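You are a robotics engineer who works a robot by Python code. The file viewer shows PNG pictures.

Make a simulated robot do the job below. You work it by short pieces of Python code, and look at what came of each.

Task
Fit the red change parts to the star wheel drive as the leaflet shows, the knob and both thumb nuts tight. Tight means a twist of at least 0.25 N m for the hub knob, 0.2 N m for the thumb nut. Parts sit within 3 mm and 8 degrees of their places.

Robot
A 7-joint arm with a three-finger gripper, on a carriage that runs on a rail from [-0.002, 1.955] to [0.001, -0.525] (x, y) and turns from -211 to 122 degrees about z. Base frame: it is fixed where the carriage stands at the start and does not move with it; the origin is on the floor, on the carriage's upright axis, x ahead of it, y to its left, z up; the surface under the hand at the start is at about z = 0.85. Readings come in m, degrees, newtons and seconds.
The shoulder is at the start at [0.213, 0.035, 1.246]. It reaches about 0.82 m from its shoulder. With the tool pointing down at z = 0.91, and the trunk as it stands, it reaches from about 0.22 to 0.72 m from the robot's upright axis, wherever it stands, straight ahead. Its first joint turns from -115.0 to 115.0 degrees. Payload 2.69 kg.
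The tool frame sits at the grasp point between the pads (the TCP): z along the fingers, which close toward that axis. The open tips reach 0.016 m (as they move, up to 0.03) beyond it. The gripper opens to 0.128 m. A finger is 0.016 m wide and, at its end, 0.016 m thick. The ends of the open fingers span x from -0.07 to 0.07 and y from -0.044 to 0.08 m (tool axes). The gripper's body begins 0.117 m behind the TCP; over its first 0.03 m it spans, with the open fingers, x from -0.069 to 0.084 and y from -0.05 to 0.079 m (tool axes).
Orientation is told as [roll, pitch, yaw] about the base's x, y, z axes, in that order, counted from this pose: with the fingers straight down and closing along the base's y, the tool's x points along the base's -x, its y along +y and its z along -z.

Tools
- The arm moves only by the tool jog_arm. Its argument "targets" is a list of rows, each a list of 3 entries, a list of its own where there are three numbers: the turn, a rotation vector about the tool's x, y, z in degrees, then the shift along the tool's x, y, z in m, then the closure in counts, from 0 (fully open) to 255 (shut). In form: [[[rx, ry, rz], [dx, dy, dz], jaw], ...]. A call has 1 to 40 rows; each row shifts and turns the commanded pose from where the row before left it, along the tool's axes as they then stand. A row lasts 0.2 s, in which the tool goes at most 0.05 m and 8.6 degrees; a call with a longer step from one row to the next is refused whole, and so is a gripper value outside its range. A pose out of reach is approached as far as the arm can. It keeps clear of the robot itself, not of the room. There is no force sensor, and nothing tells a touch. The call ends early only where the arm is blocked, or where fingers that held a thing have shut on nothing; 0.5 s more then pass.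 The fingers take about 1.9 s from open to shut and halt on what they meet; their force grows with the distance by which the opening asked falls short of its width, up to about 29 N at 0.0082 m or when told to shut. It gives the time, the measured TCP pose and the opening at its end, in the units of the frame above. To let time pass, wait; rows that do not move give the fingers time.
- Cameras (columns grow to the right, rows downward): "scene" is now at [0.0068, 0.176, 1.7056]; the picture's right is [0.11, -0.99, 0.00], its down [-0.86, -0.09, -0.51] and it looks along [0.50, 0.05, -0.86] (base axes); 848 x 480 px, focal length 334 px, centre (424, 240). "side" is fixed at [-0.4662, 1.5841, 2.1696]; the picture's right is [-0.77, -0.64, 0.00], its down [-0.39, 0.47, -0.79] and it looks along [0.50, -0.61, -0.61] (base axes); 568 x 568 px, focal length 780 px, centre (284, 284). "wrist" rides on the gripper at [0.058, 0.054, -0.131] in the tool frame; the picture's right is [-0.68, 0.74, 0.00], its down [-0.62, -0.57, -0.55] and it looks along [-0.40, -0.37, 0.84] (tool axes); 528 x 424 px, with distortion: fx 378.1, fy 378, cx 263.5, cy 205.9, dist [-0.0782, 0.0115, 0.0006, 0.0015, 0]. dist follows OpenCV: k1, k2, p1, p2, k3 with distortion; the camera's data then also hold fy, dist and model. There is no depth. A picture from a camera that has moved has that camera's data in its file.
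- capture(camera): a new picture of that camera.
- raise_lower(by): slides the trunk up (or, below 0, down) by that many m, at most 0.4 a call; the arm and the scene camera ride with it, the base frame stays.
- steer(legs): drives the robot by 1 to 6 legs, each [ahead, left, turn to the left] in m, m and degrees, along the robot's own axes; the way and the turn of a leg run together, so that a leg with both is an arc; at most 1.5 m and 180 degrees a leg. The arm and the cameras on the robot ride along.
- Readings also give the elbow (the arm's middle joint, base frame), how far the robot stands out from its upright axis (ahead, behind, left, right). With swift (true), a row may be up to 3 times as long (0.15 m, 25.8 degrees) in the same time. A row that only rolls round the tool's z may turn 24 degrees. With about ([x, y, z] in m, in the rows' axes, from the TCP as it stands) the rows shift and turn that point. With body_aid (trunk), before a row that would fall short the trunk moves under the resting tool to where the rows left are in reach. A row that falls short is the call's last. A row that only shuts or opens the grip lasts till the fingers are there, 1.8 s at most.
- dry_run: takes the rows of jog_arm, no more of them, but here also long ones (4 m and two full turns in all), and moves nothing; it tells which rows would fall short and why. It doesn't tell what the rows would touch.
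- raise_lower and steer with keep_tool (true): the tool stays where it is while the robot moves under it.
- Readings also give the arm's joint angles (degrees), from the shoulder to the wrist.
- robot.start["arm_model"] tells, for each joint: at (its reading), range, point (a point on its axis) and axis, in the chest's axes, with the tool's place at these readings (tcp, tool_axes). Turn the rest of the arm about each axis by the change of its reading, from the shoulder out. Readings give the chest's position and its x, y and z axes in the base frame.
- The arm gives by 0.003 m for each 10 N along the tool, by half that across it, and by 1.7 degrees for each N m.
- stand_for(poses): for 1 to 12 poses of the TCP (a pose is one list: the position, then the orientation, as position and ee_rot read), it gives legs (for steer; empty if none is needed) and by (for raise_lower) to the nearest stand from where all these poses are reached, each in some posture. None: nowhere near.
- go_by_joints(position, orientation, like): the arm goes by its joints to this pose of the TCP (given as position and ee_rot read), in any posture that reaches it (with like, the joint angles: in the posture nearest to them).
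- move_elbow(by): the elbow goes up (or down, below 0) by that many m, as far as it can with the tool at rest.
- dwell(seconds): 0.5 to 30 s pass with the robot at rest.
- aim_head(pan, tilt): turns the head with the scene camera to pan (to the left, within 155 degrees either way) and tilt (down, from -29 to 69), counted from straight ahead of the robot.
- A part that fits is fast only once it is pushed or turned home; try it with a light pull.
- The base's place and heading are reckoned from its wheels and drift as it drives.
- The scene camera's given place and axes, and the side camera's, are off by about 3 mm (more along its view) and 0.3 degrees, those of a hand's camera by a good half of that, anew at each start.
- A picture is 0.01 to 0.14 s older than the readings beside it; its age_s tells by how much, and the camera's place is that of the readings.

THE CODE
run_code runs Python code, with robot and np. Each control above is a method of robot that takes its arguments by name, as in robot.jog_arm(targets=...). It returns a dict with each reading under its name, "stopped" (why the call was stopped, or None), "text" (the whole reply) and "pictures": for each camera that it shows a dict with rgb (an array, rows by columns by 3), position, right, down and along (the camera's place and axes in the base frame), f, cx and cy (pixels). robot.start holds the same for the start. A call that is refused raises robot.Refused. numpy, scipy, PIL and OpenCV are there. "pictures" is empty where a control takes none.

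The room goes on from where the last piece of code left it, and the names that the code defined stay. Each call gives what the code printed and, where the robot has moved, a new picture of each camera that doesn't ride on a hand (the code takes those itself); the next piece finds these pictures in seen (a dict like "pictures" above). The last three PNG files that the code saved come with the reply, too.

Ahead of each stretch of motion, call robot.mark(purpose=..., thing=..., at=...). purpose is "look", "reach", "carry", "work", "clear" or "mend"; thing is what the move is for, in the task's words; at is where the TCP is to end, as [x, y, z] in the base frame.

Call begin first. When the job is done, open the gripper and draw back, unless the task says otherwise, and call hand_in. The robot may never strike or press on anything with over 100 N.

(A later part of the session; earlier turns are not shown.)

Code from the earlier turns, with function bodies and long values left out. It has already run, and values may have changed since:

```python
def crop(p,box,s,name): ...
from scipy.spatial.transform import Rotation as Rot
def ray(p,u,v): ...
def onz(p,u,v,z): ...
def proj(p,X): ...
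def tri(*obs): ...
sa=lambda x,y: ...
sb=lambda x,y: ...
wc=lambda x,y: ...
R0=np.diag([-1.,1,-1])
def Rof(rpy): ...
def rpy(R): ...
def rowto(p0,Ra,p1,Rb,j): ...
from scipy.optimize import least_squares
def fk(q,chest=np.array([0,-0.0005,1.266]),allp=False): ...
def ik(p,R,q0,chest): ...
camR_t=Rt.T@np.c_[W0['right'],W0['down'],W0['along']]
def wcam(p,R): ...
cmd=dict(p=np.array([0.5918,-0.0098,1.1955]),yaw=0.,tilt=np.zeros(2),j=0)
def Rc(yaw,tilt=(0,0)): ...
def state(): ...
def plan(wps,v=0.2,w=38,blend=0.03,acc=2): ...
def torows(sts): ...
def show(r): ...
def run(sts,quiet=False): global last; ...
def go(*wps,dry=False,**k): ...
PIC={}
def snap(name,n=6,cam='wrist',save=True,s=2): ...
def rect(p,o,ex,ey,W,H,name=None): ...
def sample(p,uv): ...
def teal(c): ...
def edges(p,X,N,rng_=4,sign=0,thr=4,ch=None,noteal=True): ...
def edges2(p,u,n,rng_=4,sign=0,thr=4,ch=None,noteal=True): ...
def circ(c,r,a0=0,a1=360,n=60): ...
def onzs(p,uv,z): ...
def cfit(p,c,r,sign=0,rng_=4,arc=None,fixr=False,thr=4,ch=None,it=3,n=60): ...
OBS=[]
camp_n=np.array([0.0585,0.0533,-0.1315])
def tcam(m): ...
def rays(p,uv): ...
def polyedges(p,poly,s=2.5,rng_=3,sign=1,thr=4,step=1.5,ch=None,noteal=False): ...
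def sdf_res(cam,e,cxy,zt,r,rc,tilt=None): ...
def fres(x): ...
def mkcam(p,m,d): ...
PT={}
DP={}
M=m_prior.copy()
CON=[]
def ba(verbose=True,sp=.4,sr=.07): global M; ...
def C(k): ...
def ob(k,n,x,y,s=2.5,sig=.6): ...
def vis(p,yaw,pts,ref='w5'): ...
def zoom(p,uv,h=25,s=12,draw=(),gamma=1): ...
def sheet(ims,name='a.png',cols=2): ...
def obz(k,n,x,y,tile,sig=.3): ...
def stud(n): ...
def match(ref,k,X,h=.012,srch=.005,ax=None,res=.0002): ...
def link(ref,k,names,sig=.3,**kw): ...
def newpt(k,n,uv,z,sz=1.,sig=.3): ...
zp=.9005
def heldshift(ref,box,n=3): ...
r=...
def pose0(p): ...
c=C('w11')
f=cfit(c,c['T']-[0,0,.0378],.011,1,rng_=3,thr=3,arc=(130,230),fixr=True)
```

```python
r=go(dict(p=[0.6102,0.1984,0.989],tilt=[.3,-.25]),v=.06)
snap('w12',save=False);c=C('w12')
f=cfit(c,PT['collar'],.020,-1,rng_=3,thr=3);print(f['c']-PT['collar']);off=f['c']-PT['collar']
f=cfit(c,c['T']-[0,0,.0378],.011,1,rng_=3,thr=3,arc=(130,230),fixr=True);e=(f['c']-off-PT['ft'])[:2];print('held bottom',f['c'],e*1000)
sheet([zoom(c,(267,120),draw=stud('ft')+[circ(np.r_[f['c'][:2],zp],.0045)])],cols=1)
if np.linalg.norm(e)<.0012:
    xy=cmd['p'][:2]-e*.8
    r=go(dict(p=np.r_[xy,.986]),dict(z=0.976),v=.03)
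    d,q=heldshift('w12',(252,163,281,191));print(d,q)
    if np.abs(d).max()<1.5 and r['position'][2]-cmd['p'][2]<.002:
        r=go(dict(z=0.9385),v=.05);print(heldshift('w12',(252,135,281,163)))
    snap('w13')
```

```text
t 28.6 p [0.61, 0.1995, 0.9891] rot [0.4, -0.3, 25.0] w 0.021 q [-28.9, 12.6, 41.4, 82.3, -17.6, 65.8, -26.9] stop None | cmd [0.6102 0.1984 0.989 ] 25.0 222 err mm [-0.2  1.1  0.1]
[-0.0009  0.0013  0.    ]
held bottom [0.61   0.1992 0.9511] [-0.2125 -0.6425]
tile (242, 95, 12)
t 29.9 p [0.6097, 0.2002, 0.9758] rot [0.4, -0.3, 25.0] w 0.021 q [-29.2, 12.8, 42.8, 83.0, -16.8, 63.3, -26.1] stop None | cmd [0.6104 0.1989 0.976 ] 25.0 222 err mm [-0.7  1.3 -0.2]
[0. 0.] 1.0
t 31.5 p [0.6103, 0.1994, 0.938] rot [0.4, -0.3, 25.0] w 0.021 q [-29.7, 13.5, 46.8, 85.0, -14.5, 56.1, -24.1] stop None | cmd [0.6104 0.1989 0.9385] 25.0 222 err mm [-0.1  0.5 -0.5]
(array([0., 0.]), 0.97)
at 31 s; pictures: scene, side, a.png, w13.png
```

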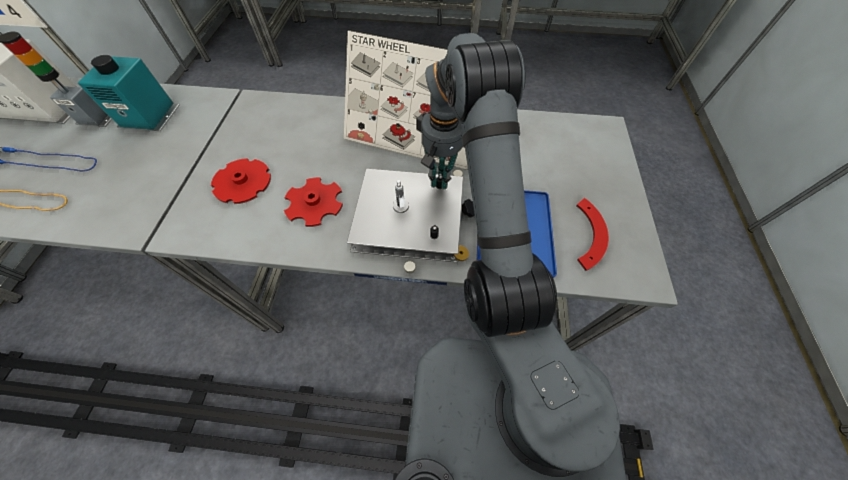

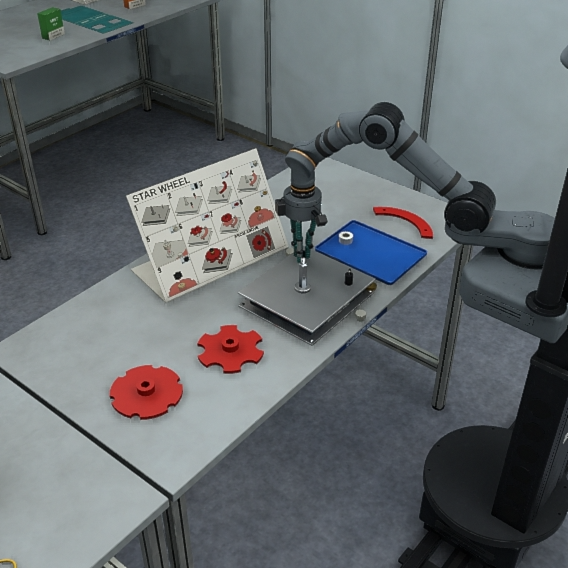

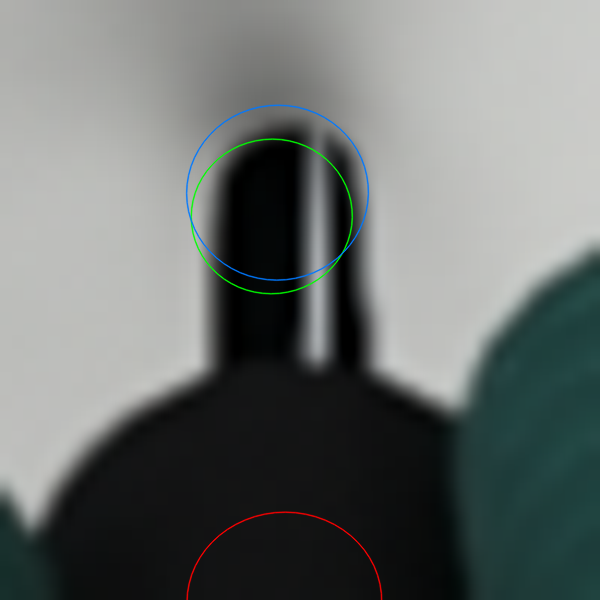

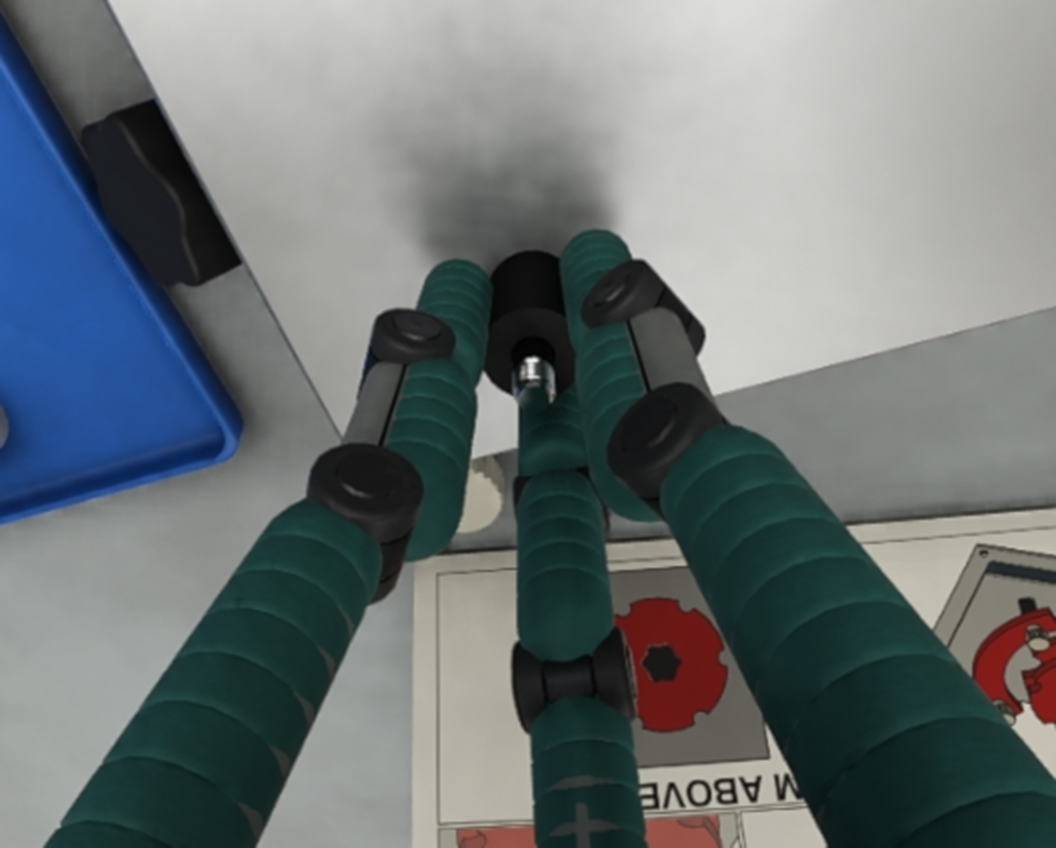

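```python
c=C('w0')
for z in (.856,.858,.86,.862):
    h=[cfit(c,onz(c,u/2-.5,v/2-.5,z),.0045,1,rng_=2,ch=(1,0,0)) for u,v in((320,325),(135,136))]
    print(z,h[0]['c'],h[1]['c'],h[0]['r'],h[1]['r'],np.linalg.norm(h[0]['c']-h[1]['c']))
print(np.linalg.norm(PT['ft']-PT['nt']))
def top(p,cx,cy,z,half,n=800,name=None):
    s=2*half/n
    return rect(p,np.array([cx+half,cy+half,z]),np.array([0,-s,0]),np.array([-s,0,0]),n,n,name)  # up=+x, left=+y
top(c,.53,-.22,.858,.125,1000,'a.png')
for y in (-60,0,60,120):
    print(y,vis([.53,.172,.985],y,dict(n=PT['nt']+[0,0,.015],f=PT['ft']+[0,0,.015],ns=PT['nt']-[0,0,.03],fs=PT['ft']-[0,0,.03]),'w3'))
```

```text
0.856 [ 0.613 -0.226  0.856] [ 0.4508 -0.209   0.856 ] 0.004150417003329312 0.004345225290088393 0.16303459716505922
0.858 [ 0.6126 -0.2248  0.858 ] [ 0.4512 -0.2079  0.858 ] 0.0041273681427582195 0.004330167104061445 0.16233195675565606
0.86 [ 0.6123 -0.2237  0.86  ] [ 0.4515 -0.2068  0.86  ] 0.00411581854280805 0.0043122923935884185 0.16164125518447045
0.862 [ 0.612  -0.2226  0.862 ] [ 0.4519 -0.2058  0.862 ] 0.004091052105891779 0.004291557411497145 0.16095080235669568
0.16216636575724963
-60 {'n': (80, 151, 'OK'), 'f': (446, 71, 'OK'), 'ns': (113, 116, 'OK'), 'fs': (410, 50, 'OK')}
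0 {'n': (168, -26, 'out'), 'f': (407, 237, 'hid'), 'ns': (189, -28, 'out'), 'fs': (384, 193, 'hid')}
60 {'n': (400, 0, 'out'), 'f': (267, 296, 'hid'), 'ns': (370, -8, 'out'), 'fs': (266, 247, 'hid')}
120 {'n': (443, 182, 'hid'), 'f': (127, 240, 'hid'), 'ns': (412, 143, 'OK'), 'fs': (148, 195, 'hid')}
at 31 s; pictures: a.png
```

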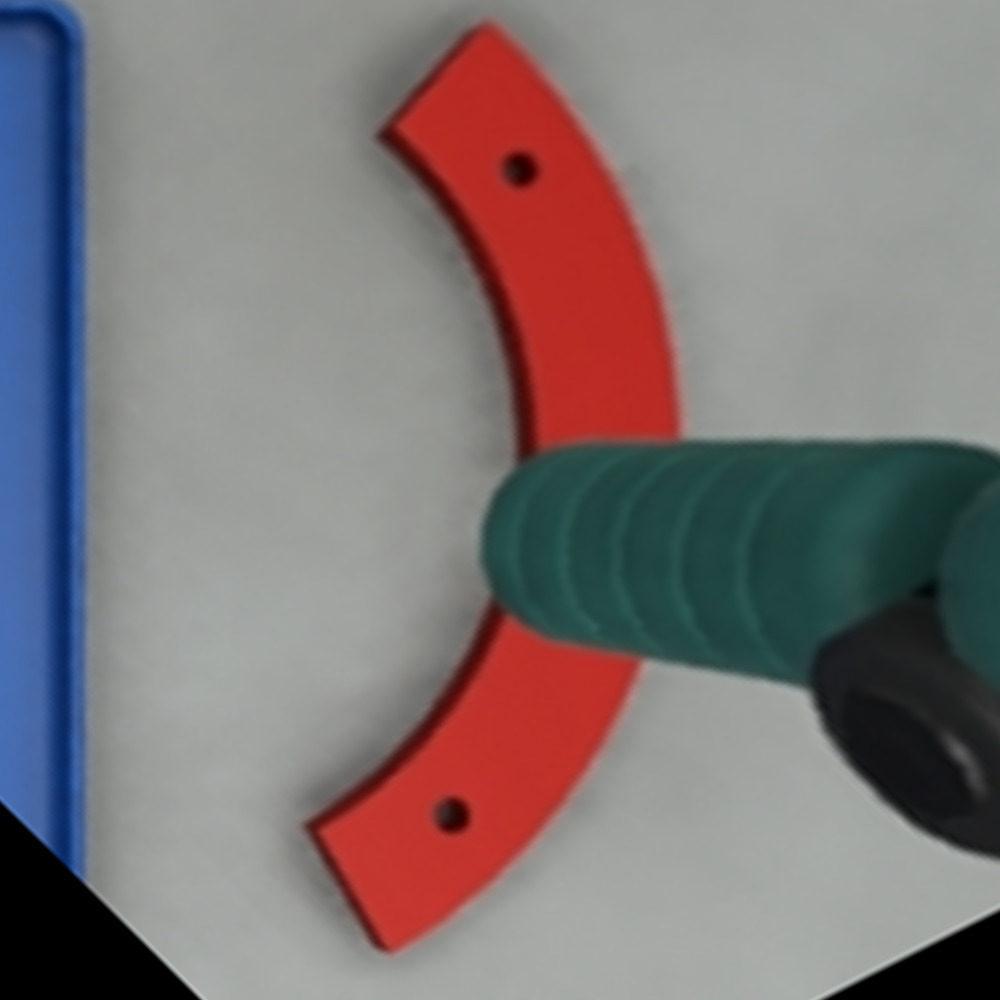

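```python
def gframe(hf,hn):
    u=(hf-hn)[:2];u/=np.linalg.norm(u);n=np.array([-u[1],u[0]]);return (hf+hn)[:2]/2+.0965*n,n,np.degrees(np.arctan2(u[1],u[0]))
gc,gn,ga=gframe(np.array([.6126,-.2248]),np.array([.4512,-.2079]));g=gc-gn*.1105;print(g,ga)
robot.mark(purpose='clear',thing='second black spacer',at=[0.61,0.199,1.0])
go(dict(j=185))
robot.mark(purpose='reach',thing='red guide',at=[g[0],g[1],0.882])
r=go(dict(z=1.015,b=.04,j=170),dict(p=[g[0],g[1],0.98],yaw=-60+ga,tilt=[0,0],j=98,b=.05),dict(z=0.915))
snap('w14',s=2.5);c=C('w14')
h=[cfit(c,X,.0045,1,rng_=4,ch=(1,0,0)) for X in([.6126,-.2248,.858],[.4512,-.2079,.858])]
for x in h: print(x['c'],x['r'],x['rms'],len(x['e']))
```

```text
[ 0.5304 -0.2303] -5.9775897481632025
t 32.4 p [0.6103, 0.1995, 0.938] rot [0.4, -0.4, 25.0] w 0.0345 q [-29.7, 13.5, 46.8, 84.9, -14.5, 56.1, -24.1] stop None | cmd [0.6104 0.1989 0.9385] 25.0 185 err mm [-0.1  0.6 -0.5]
t 36.2 p [0.5315, -0.2319, 0.914] rot [0.1, 0.1, -65.7] w 0.0774 q [-7.6, 46.4, 45.4, 95.6, -11.7, 45.4, 15.2] stop None | cmd [ 0.5304 -0.2303  0.915 ] -66.0 98 err mm [ 1.1 -1.6 -1. ]
[ 0.6142 -0.2251  0.858 ] 0.00469013378400326 0.06731492015180579 60
[ 0.4509 -0.2088  0.858 ] 0.005187068822212479 0.30164593824144686 31
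at 36 s; pictures: scene, side, w14.png
```

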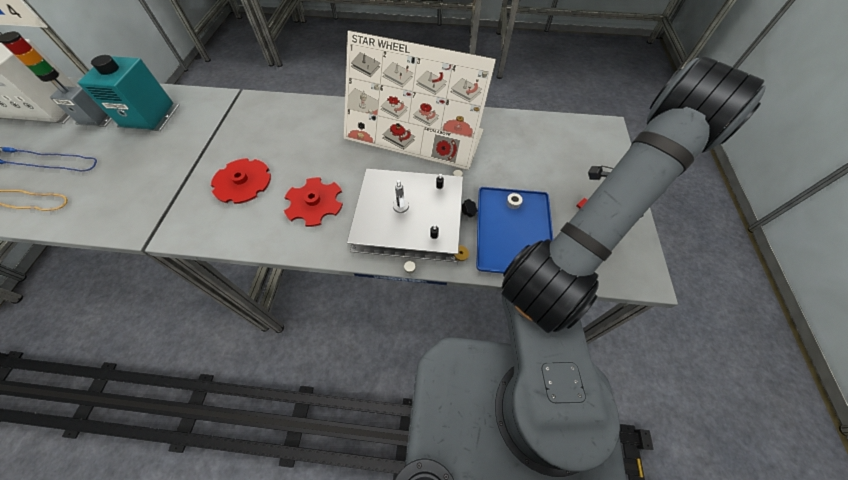

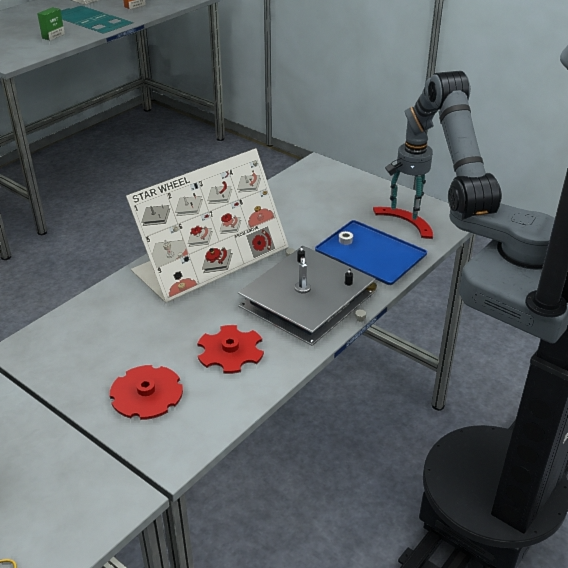

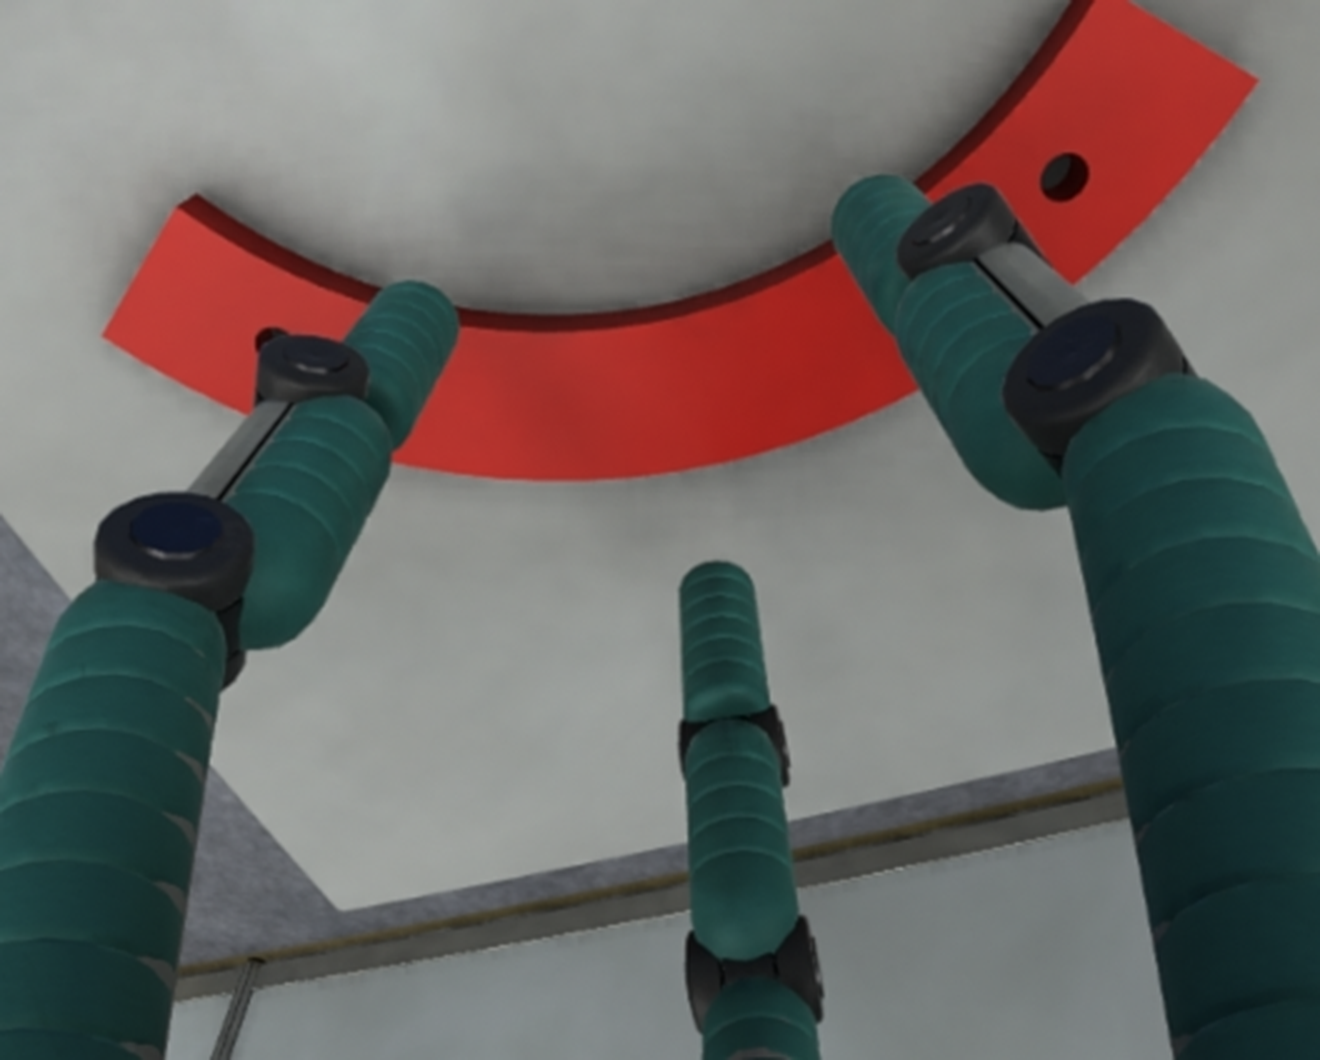

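```python
OBS.append(('w14','gh1',h[0]['uv'],.2))
f=cfit(C('w0'),[.6126,-.2248,.858],.0045,1,rng_=2,ch=(1,0,0));OBS.append(('w0','gh1',f['uv'],.3))
ob('w14','gc1',1259,79);ob('w0','gc1',(20+826/5),(15+803/5),1);ob('w14','gc2',102,335);ob('w0','gc2',20+151/5,15+120/5,1)
CON.append(lambda Q:[(Q['gc1'][2]-Q['gh1'][2])/.05,(Q['gc2'][2]-Q['gh1'][2])/.05])
ba(False);print(M,DP['w14'],PT['gh1'],PT['gc1'],PT['gc2'])
c=C('w14');z=.858
def arcfit(c,ctr,z,a0,a1):
    E=[edges(c,circ(np.r_[ctr,z],R,a0,a1,120),circ(np.r_[ctr,z],R+s*.001,a0,a1,120),3,-1,6,ch) for R,s,ch in((.144,1,(.5,-.5,-.5)),(.108,-1,(1,0,0)))]
    X=[onzs(c,e,z)[:,:2] for e in E]
    f=least_squares(lambda x:np.r_[np.linalg.norm(X[0]-x[:2],axis=1)-x[2],np.linalg.norm(X[1]-x[:2],axis=1)-x[3]]*1000,np.r_[ctr,.144,.108],loss='cauchy',f_scale=.15,x_scale=1e-3)
    return f.x,np.median(np.abs(f.fun)),[len(e) for e in E]
a=arcfit(c,gc,z,-96-48,-96+48);print(a,c['T'])
def fingers(p,yaw,w): return [np.array(p[:2])+(w/2+.008)*np.array([np.cos(np.radians(yaw+a)),np.sin(np.radians(yaw+a))]) for a in(90,210,330)]
print([np.linalg.norm(x-a[0][:2]) for x in fingers(c['T'],-65.7,.0774)])
# thickness from the near corner's vertical edge
t=onz(c,177/2.5-.5,209/2.5-.5,z)
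for zz in(.848,.85,.852): print(zz,(proj(c,np.r_[t[:2],zz])+.5)*2.5)
```

```text
[-0.4993 -2.855   2.6798  0.2257 -0.4125  0.038 ] [-0.3497  0.2781 -0.2151  0.0063  0.021   0.0239] [ 0.6128 -0.2237  0.8606] [ 0.6499 -0.2159  0.8606] [ 0.4177 -0.192   0.8606]
(array([ 0.5422, -0.1191,  0.1465,  0.1101]), np.float64(0.04558552432609719), [78, 96]) [ 0.5308 -0.2312  0.9141]
[np.float64(0.09788873313745718), np.float64(0.09805645793314223), np.float64(0.15928536775648247)]
0.848 [[197.5866 195.393 ]]
0.85 [[193.6005 198.0139]]
0.852 [[189.5466 200.6819]]
at 36 s; pictures: none, as the robot has not moved
```

```python
print(arcfit(c,gc,.860,-96-48,-96+48))
r=go(dict(p=[0.5304,-0.2295,0.8818]),v=.06)
r=go(dict(j=160));snap('w15',s=2.5)
```

```text
(array([ 0.5424, -0.1195,  0.145 ,  0.1089]), np.float64(0.03718611245094594), [88, 96])
t 37.6 p [0.5309, -0.2293, 0.8809] rot [0.0, 0.0, -66.2] w 0.0774 q [-8.5, 47.2, 50.0, 95.6, -10.3, 39.9, 17.2] stop None | cmd [ 0.5304 -0.2295  0.8818] -66.0 98 err mm [ 0.5  0.2 -0.9]
t 39.4 p [0.5299, -0.2293, 0.8823] rot [0.0, -0.2, -66.3] w 0.0598 q [-8.7, 47.3, 49.9, 95.8, -10.4, 39.7, 17.5] stop None | cmd [ 0.5304 -0.2295  0.8818] -66.0 160 err mm [-0.5  0.2  0.5]
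at 39 s; pictures: scene, side, w15.png
```

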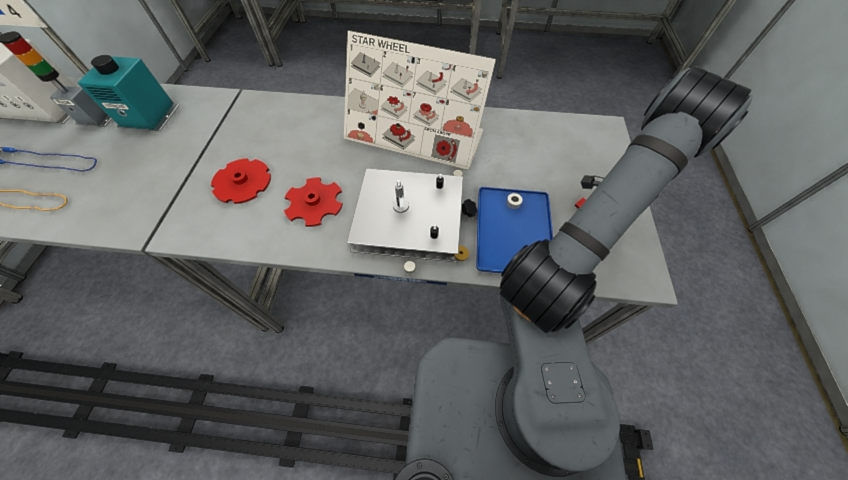

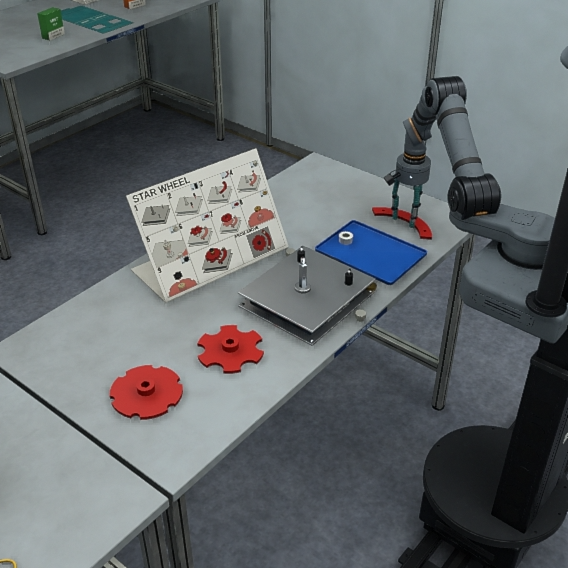

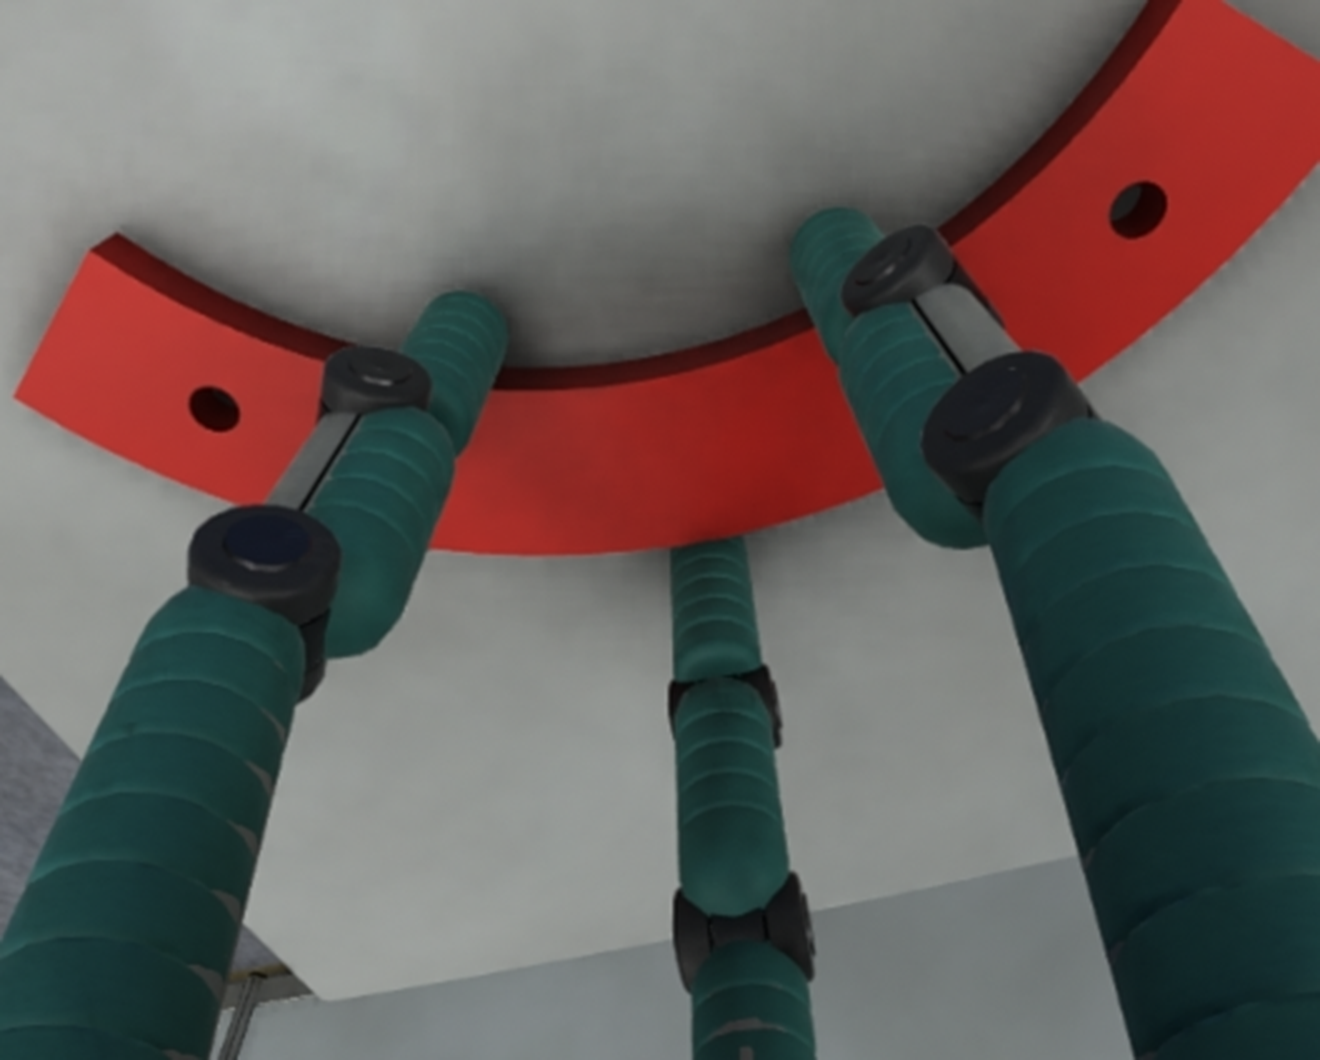

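```python
def holes(k,zt):
    c=tcam(M);c['rgb']=PIC[k]['rgb']
    return [cfit(c,onz(c,u/2.5-.5,v/2.5-.5,zt),.0047,1,rng_=5,ch=(1,0,0)) for u,v in((1138,210),(215,409))]
for zt in(.021,.022,.023):
    h=holes('w15',zt);print(zt,h[0]['c'],h[1]['c'],np.linalg.norm(h[0]['c']-h[1]['c']),h[0]['r'],h[1]['r'],h[0]['uv'],h[1]['uv'])
def gtarget(h):
    a=R0@(h[0]['c']-h[1]['c']);b=PT['ft']-PT['nt'];y=np.degrees(np.arctan2(b[1],b[0])-np.arctan2(a[1],a[0]))
    return (PT['ft']+PT['nt'])/2-Rc(y)@(h[0]['c']+h[1]['c'])/2,y
T,y=gtarget(holes('w15',.022));print(T,y)
robot.mark(purpose='carry',thing='red guide onto the two studs',at=[T[0],T[1],0.962])
r=go(dict(z=1.005,b=.07),dict(p=[T[0],T[1]-.025,1.003],yaw=y),v=.17)
snap('w16',s=2.5)
h=holes('w16',.022);print(h[0]['uv'],h[1]['uv'])
c=C('w16');sheet([zoom(c,proj(c,PT[n])[0],draw=stud(n)[:1]) for n in('nt','ft')])
```

```text
0.021 [-0.0244  0.0794  0.021 ] [ 0.0557 -0.0603  0.021 ] 0.16103351599896587 0.004612791543000966 0.004581657058470757 [454.8195  83.7168] [ 85.2811 163.3455]
0.022 [-0.0249  0.0796  0.022 ] [ 0.0557 -0.061   0.022 ] 0.16210515627109112 0.004641537023493292 0.0046118801489075725 [454.8149  83.711 ] [ 85.2839 163.3457]
0.023 [-0.0255  0.0798  0.023 ] [ 0.0557 -0.0618  0.023 ] 0.16318032319423714 0.004673041961883095 0.004638314840732725 [454.8168  83.7064] [ 85.2829 163.3423]
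[0.5296 0.1805 0.9683] -60.149387562837894
t 43.4 p [0.5309, 0.1555, 1.0014] rot [-0.1, 0.0, -60.4] w 0.0598 q [-42.0, 33.9, 27.3, 105.6, -14.5, 55.0, 53.8] stop None | cmd [0.5296 0.1555 1.003 ] -60.1 160 err mm [ 1.3  0.  -1.6]
[455.3901  83.9702] [ 85.14   163.4511]
tile (63, 64, 12)
tile (397, -17, 12)
at 43 s; pictures: scene, side, w16.png, a.png
```

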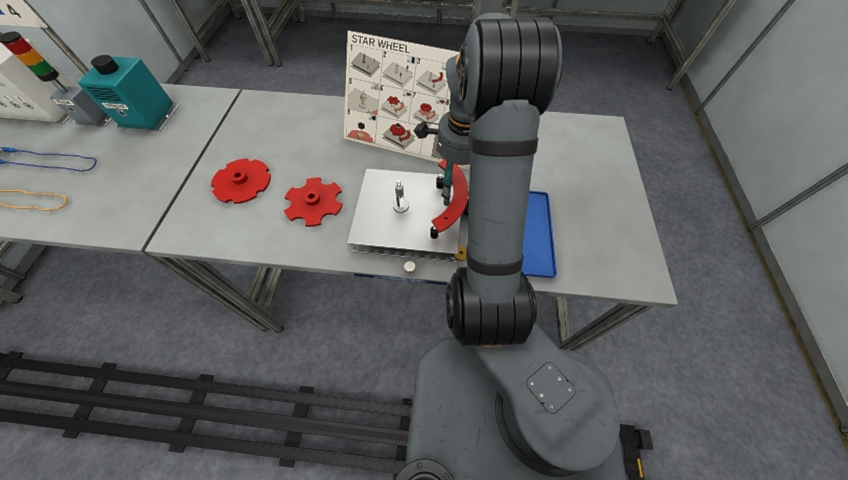

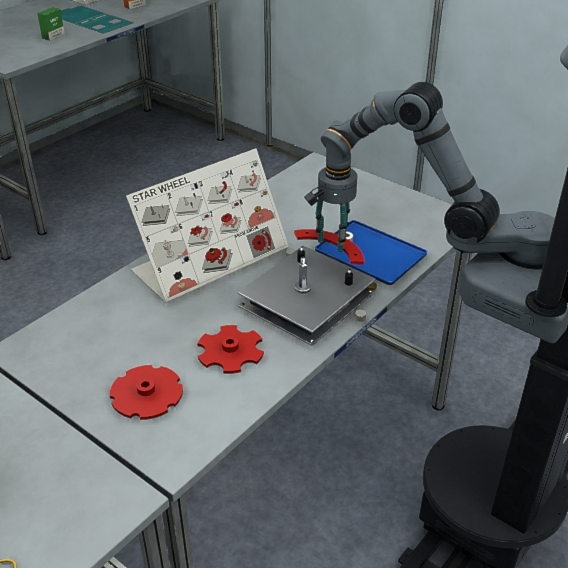

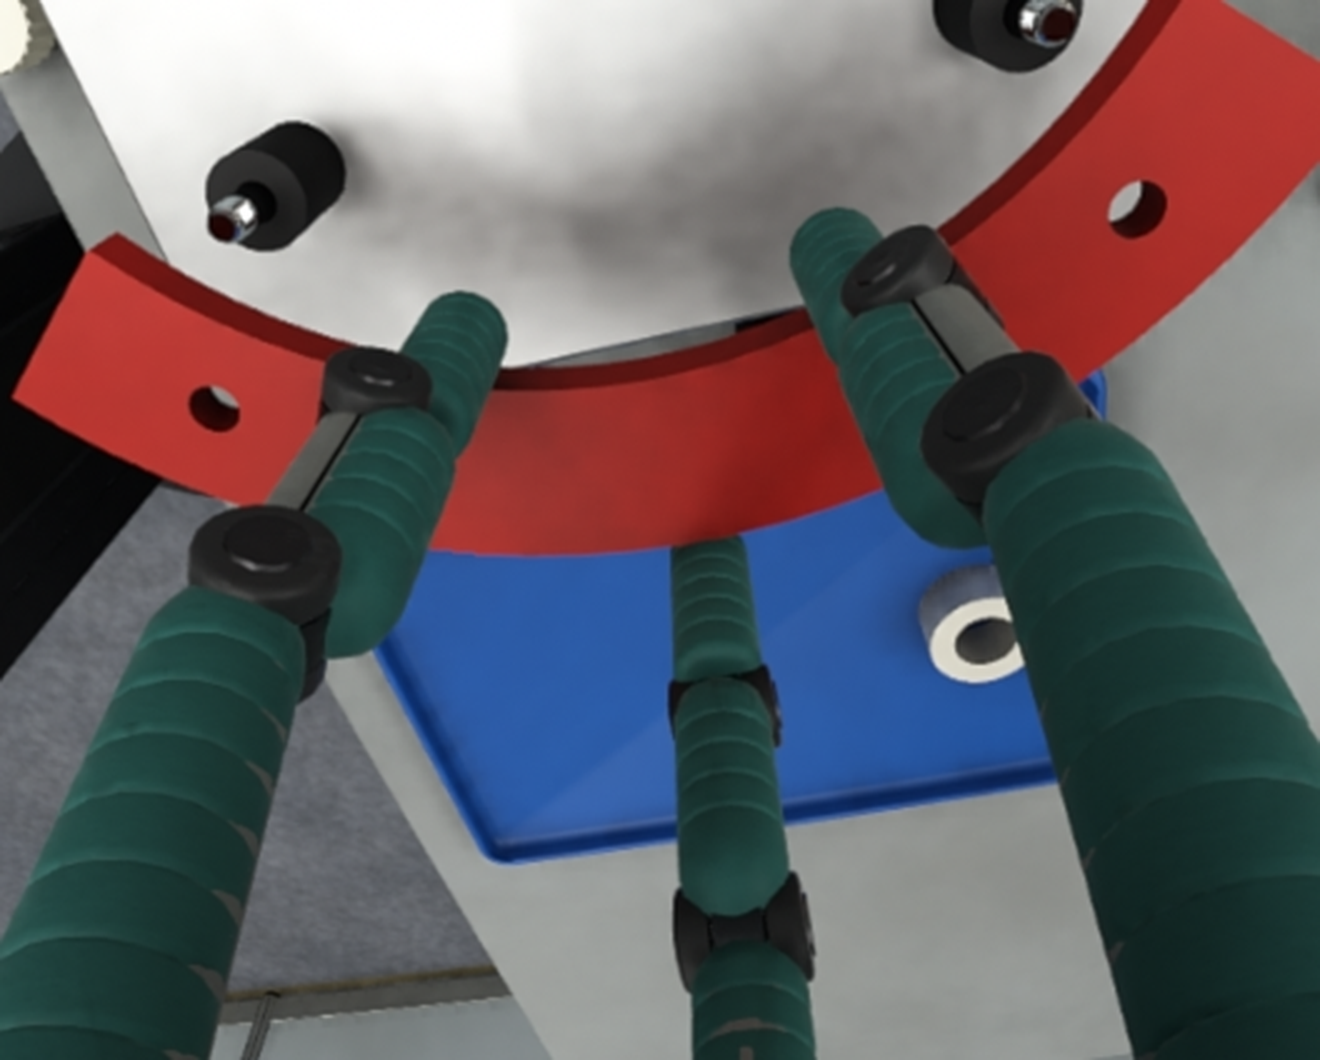

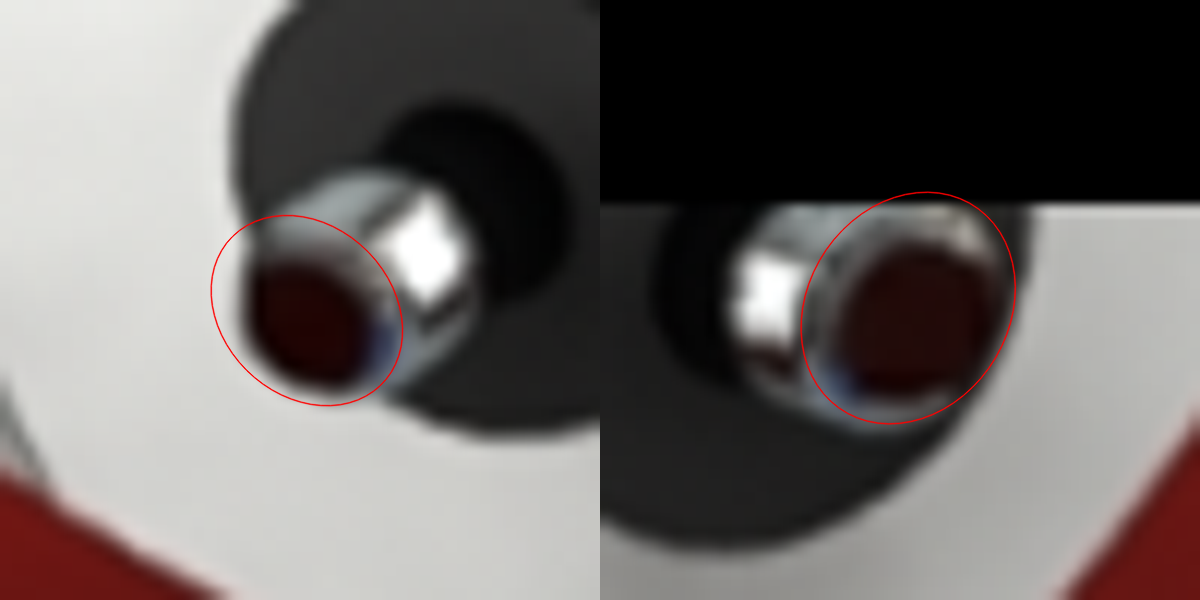

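```python
obz('w16','nt',312,322,(63,64,12));obz('w16','ft',316,322,(397,-17,12))
f=cfit(C('w16'),PT['collar'],.01125,1,rng_=3,thr=3);OBS.append(('w16','collar',f['uv'],.3))
ba(False);print(M,DP['w16'],PT['nt'],PT['ft'],PT['collar']);c=C('w16');print(c['T'],rpy(c['R']))
HT=holes('w15',.022);T,y=gtarget(HT);print(T,y)
fb=cfit(c,np.r_[PT['nt'][:2],.9],.011,1,rng_=3,thr=3,arc=(100,260),fixr=True);print('near spacer foot',fb['c'])
r=go(dict(p=[T[0]-.0006,T[1]-.0002,.99],b=.015),dict(z=.9825),v=.06)
snap('w17',s=2.5);c=C('w17')
print([c['T']+c['R']@x['c'] for x in HT])
f=cfit(c,PT['collar'],.01125,1,rng_=3,thr=3);print(f and f['c']-PT['collar'])
f=cfit(c,fb['c'],.011,1,rng_=3,thr=3,arc=(100,260),fixr=True);print(f and (f['c']-fb['c'],len(f['e'])))
sheet([zoom(c,proj(c,PT[n])[0],draw=stud(n)[:1]) for n in('nt','ft')])
```

```text
[-0.5061 -2.8665  2.5662  0.2212 -0.3968  0.0383] [-0.0785  0.2638 -0.2245  0.0204  0.0011  0.0298] [0.4489 0.1983 0.9464] [0.6111 0.1984 0.9464] [ 0.6103 -0.0149  0.8744]
[0.5304 0.1559 1.0019] [ -0.1071   0.051  -60.3178]
[0.5297 0.1804 0.9684] -60.14171845753813
near spacer foot [0.4496 0.1983 0.9   ]
t 44.8 p [0.5284, 0.1798, 0.9826] rot [0.0, 0.0, -60.4] w 0.0598 q [-47.2, 37.0, 31.3, 104.0, -13.6, 52.2, 56.7] stop None | cmd [0.5291 0.1802 0.9825] -60.1 160 err mm [-0.7 -0.4  0.1]
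[array([0.6097, 0.1982, 0.9607]), array([0.4475, 0.1987, 0.9611])]
[-0.0009 -0.0006  0.    ]
(array([-0.0009, -0.    ,  0.    ]), 60)
tile (75, 125, 12)
tile (419, 48, 12)
at 45 s; pictures: scene, side, w17.png, a.png
```

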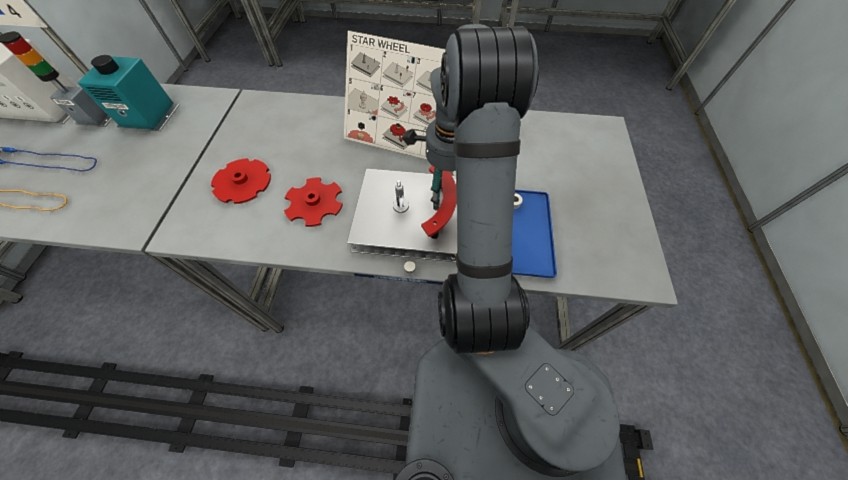

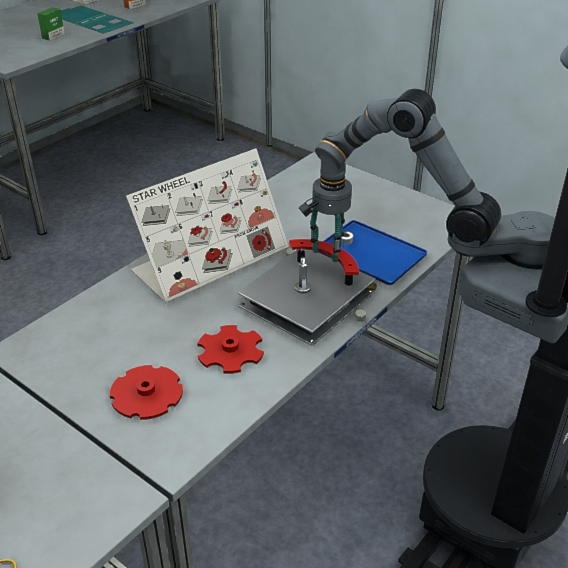

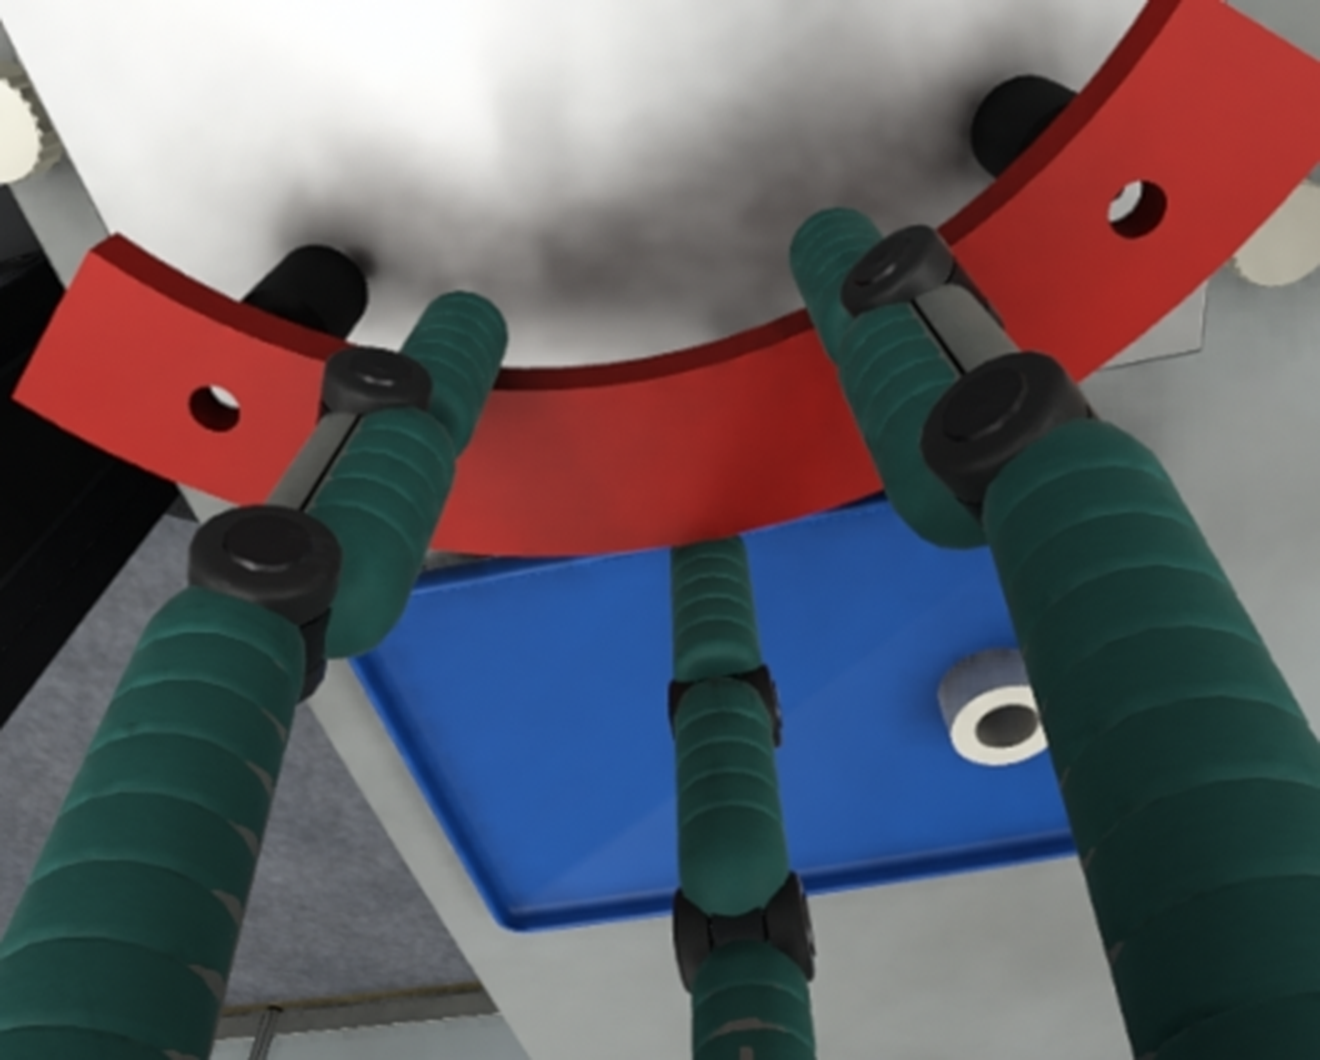

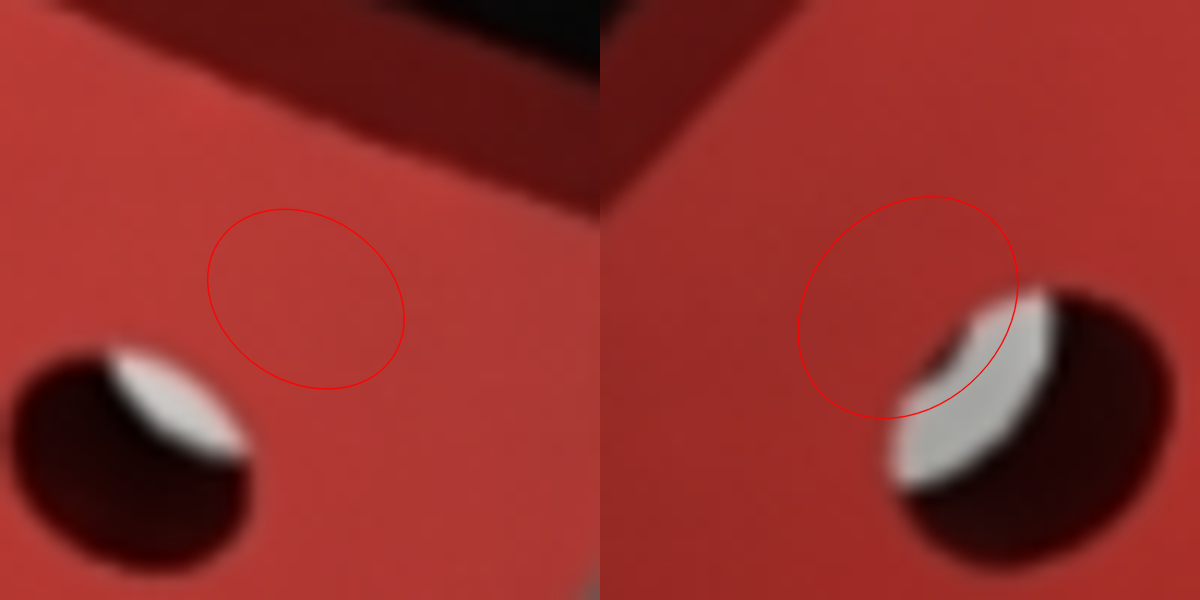

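```python
r=go(dict(p=[0.5296,0.1802,0.979],yaw=-60.0),dict(z=0.972),v=.03)
snap('_t',save=False);h=holes('_t',.022);d=[x['uv']-y['uv'] for x,y in zip(h,HT)];print(d)
if np.abs(d).max()<2 and r['position'][2]-cmd['p'][2]<.002:
    r=go(dict(z=0.9618),v=.03)
snap('w18',s=2.5)
```

```text
t 45.9 p [0.5289, 0.1814, 0.9711] rot [-0.1, 0.1, -59.8] w 0.0598 q [-47.3, 37.2, 32.7, 104.4, -13.0, 50.0, 56.8] stop None | cmd [0.5296 0.1802 0.972 ] -60.0 160 err mm [-0.7  1.2 -0.9]
[array([-0.1555, -0.0917]), array([-0.068, -0.058])]
t 46.9 p [0.5302, 0.1806, 0.9615] rot [0.1, 0.1, -59.9] w 0.0598 q [-47.6, 37.6, 34.1, 105.0, -12.3, 47.6, 57.3] stop None | cmd [0.5296 0.1802 0.9618] -60.0 160 err mm [ 0.6  0.4 -0.3]
at 47 s; pictures: scene, side, w18.png
```

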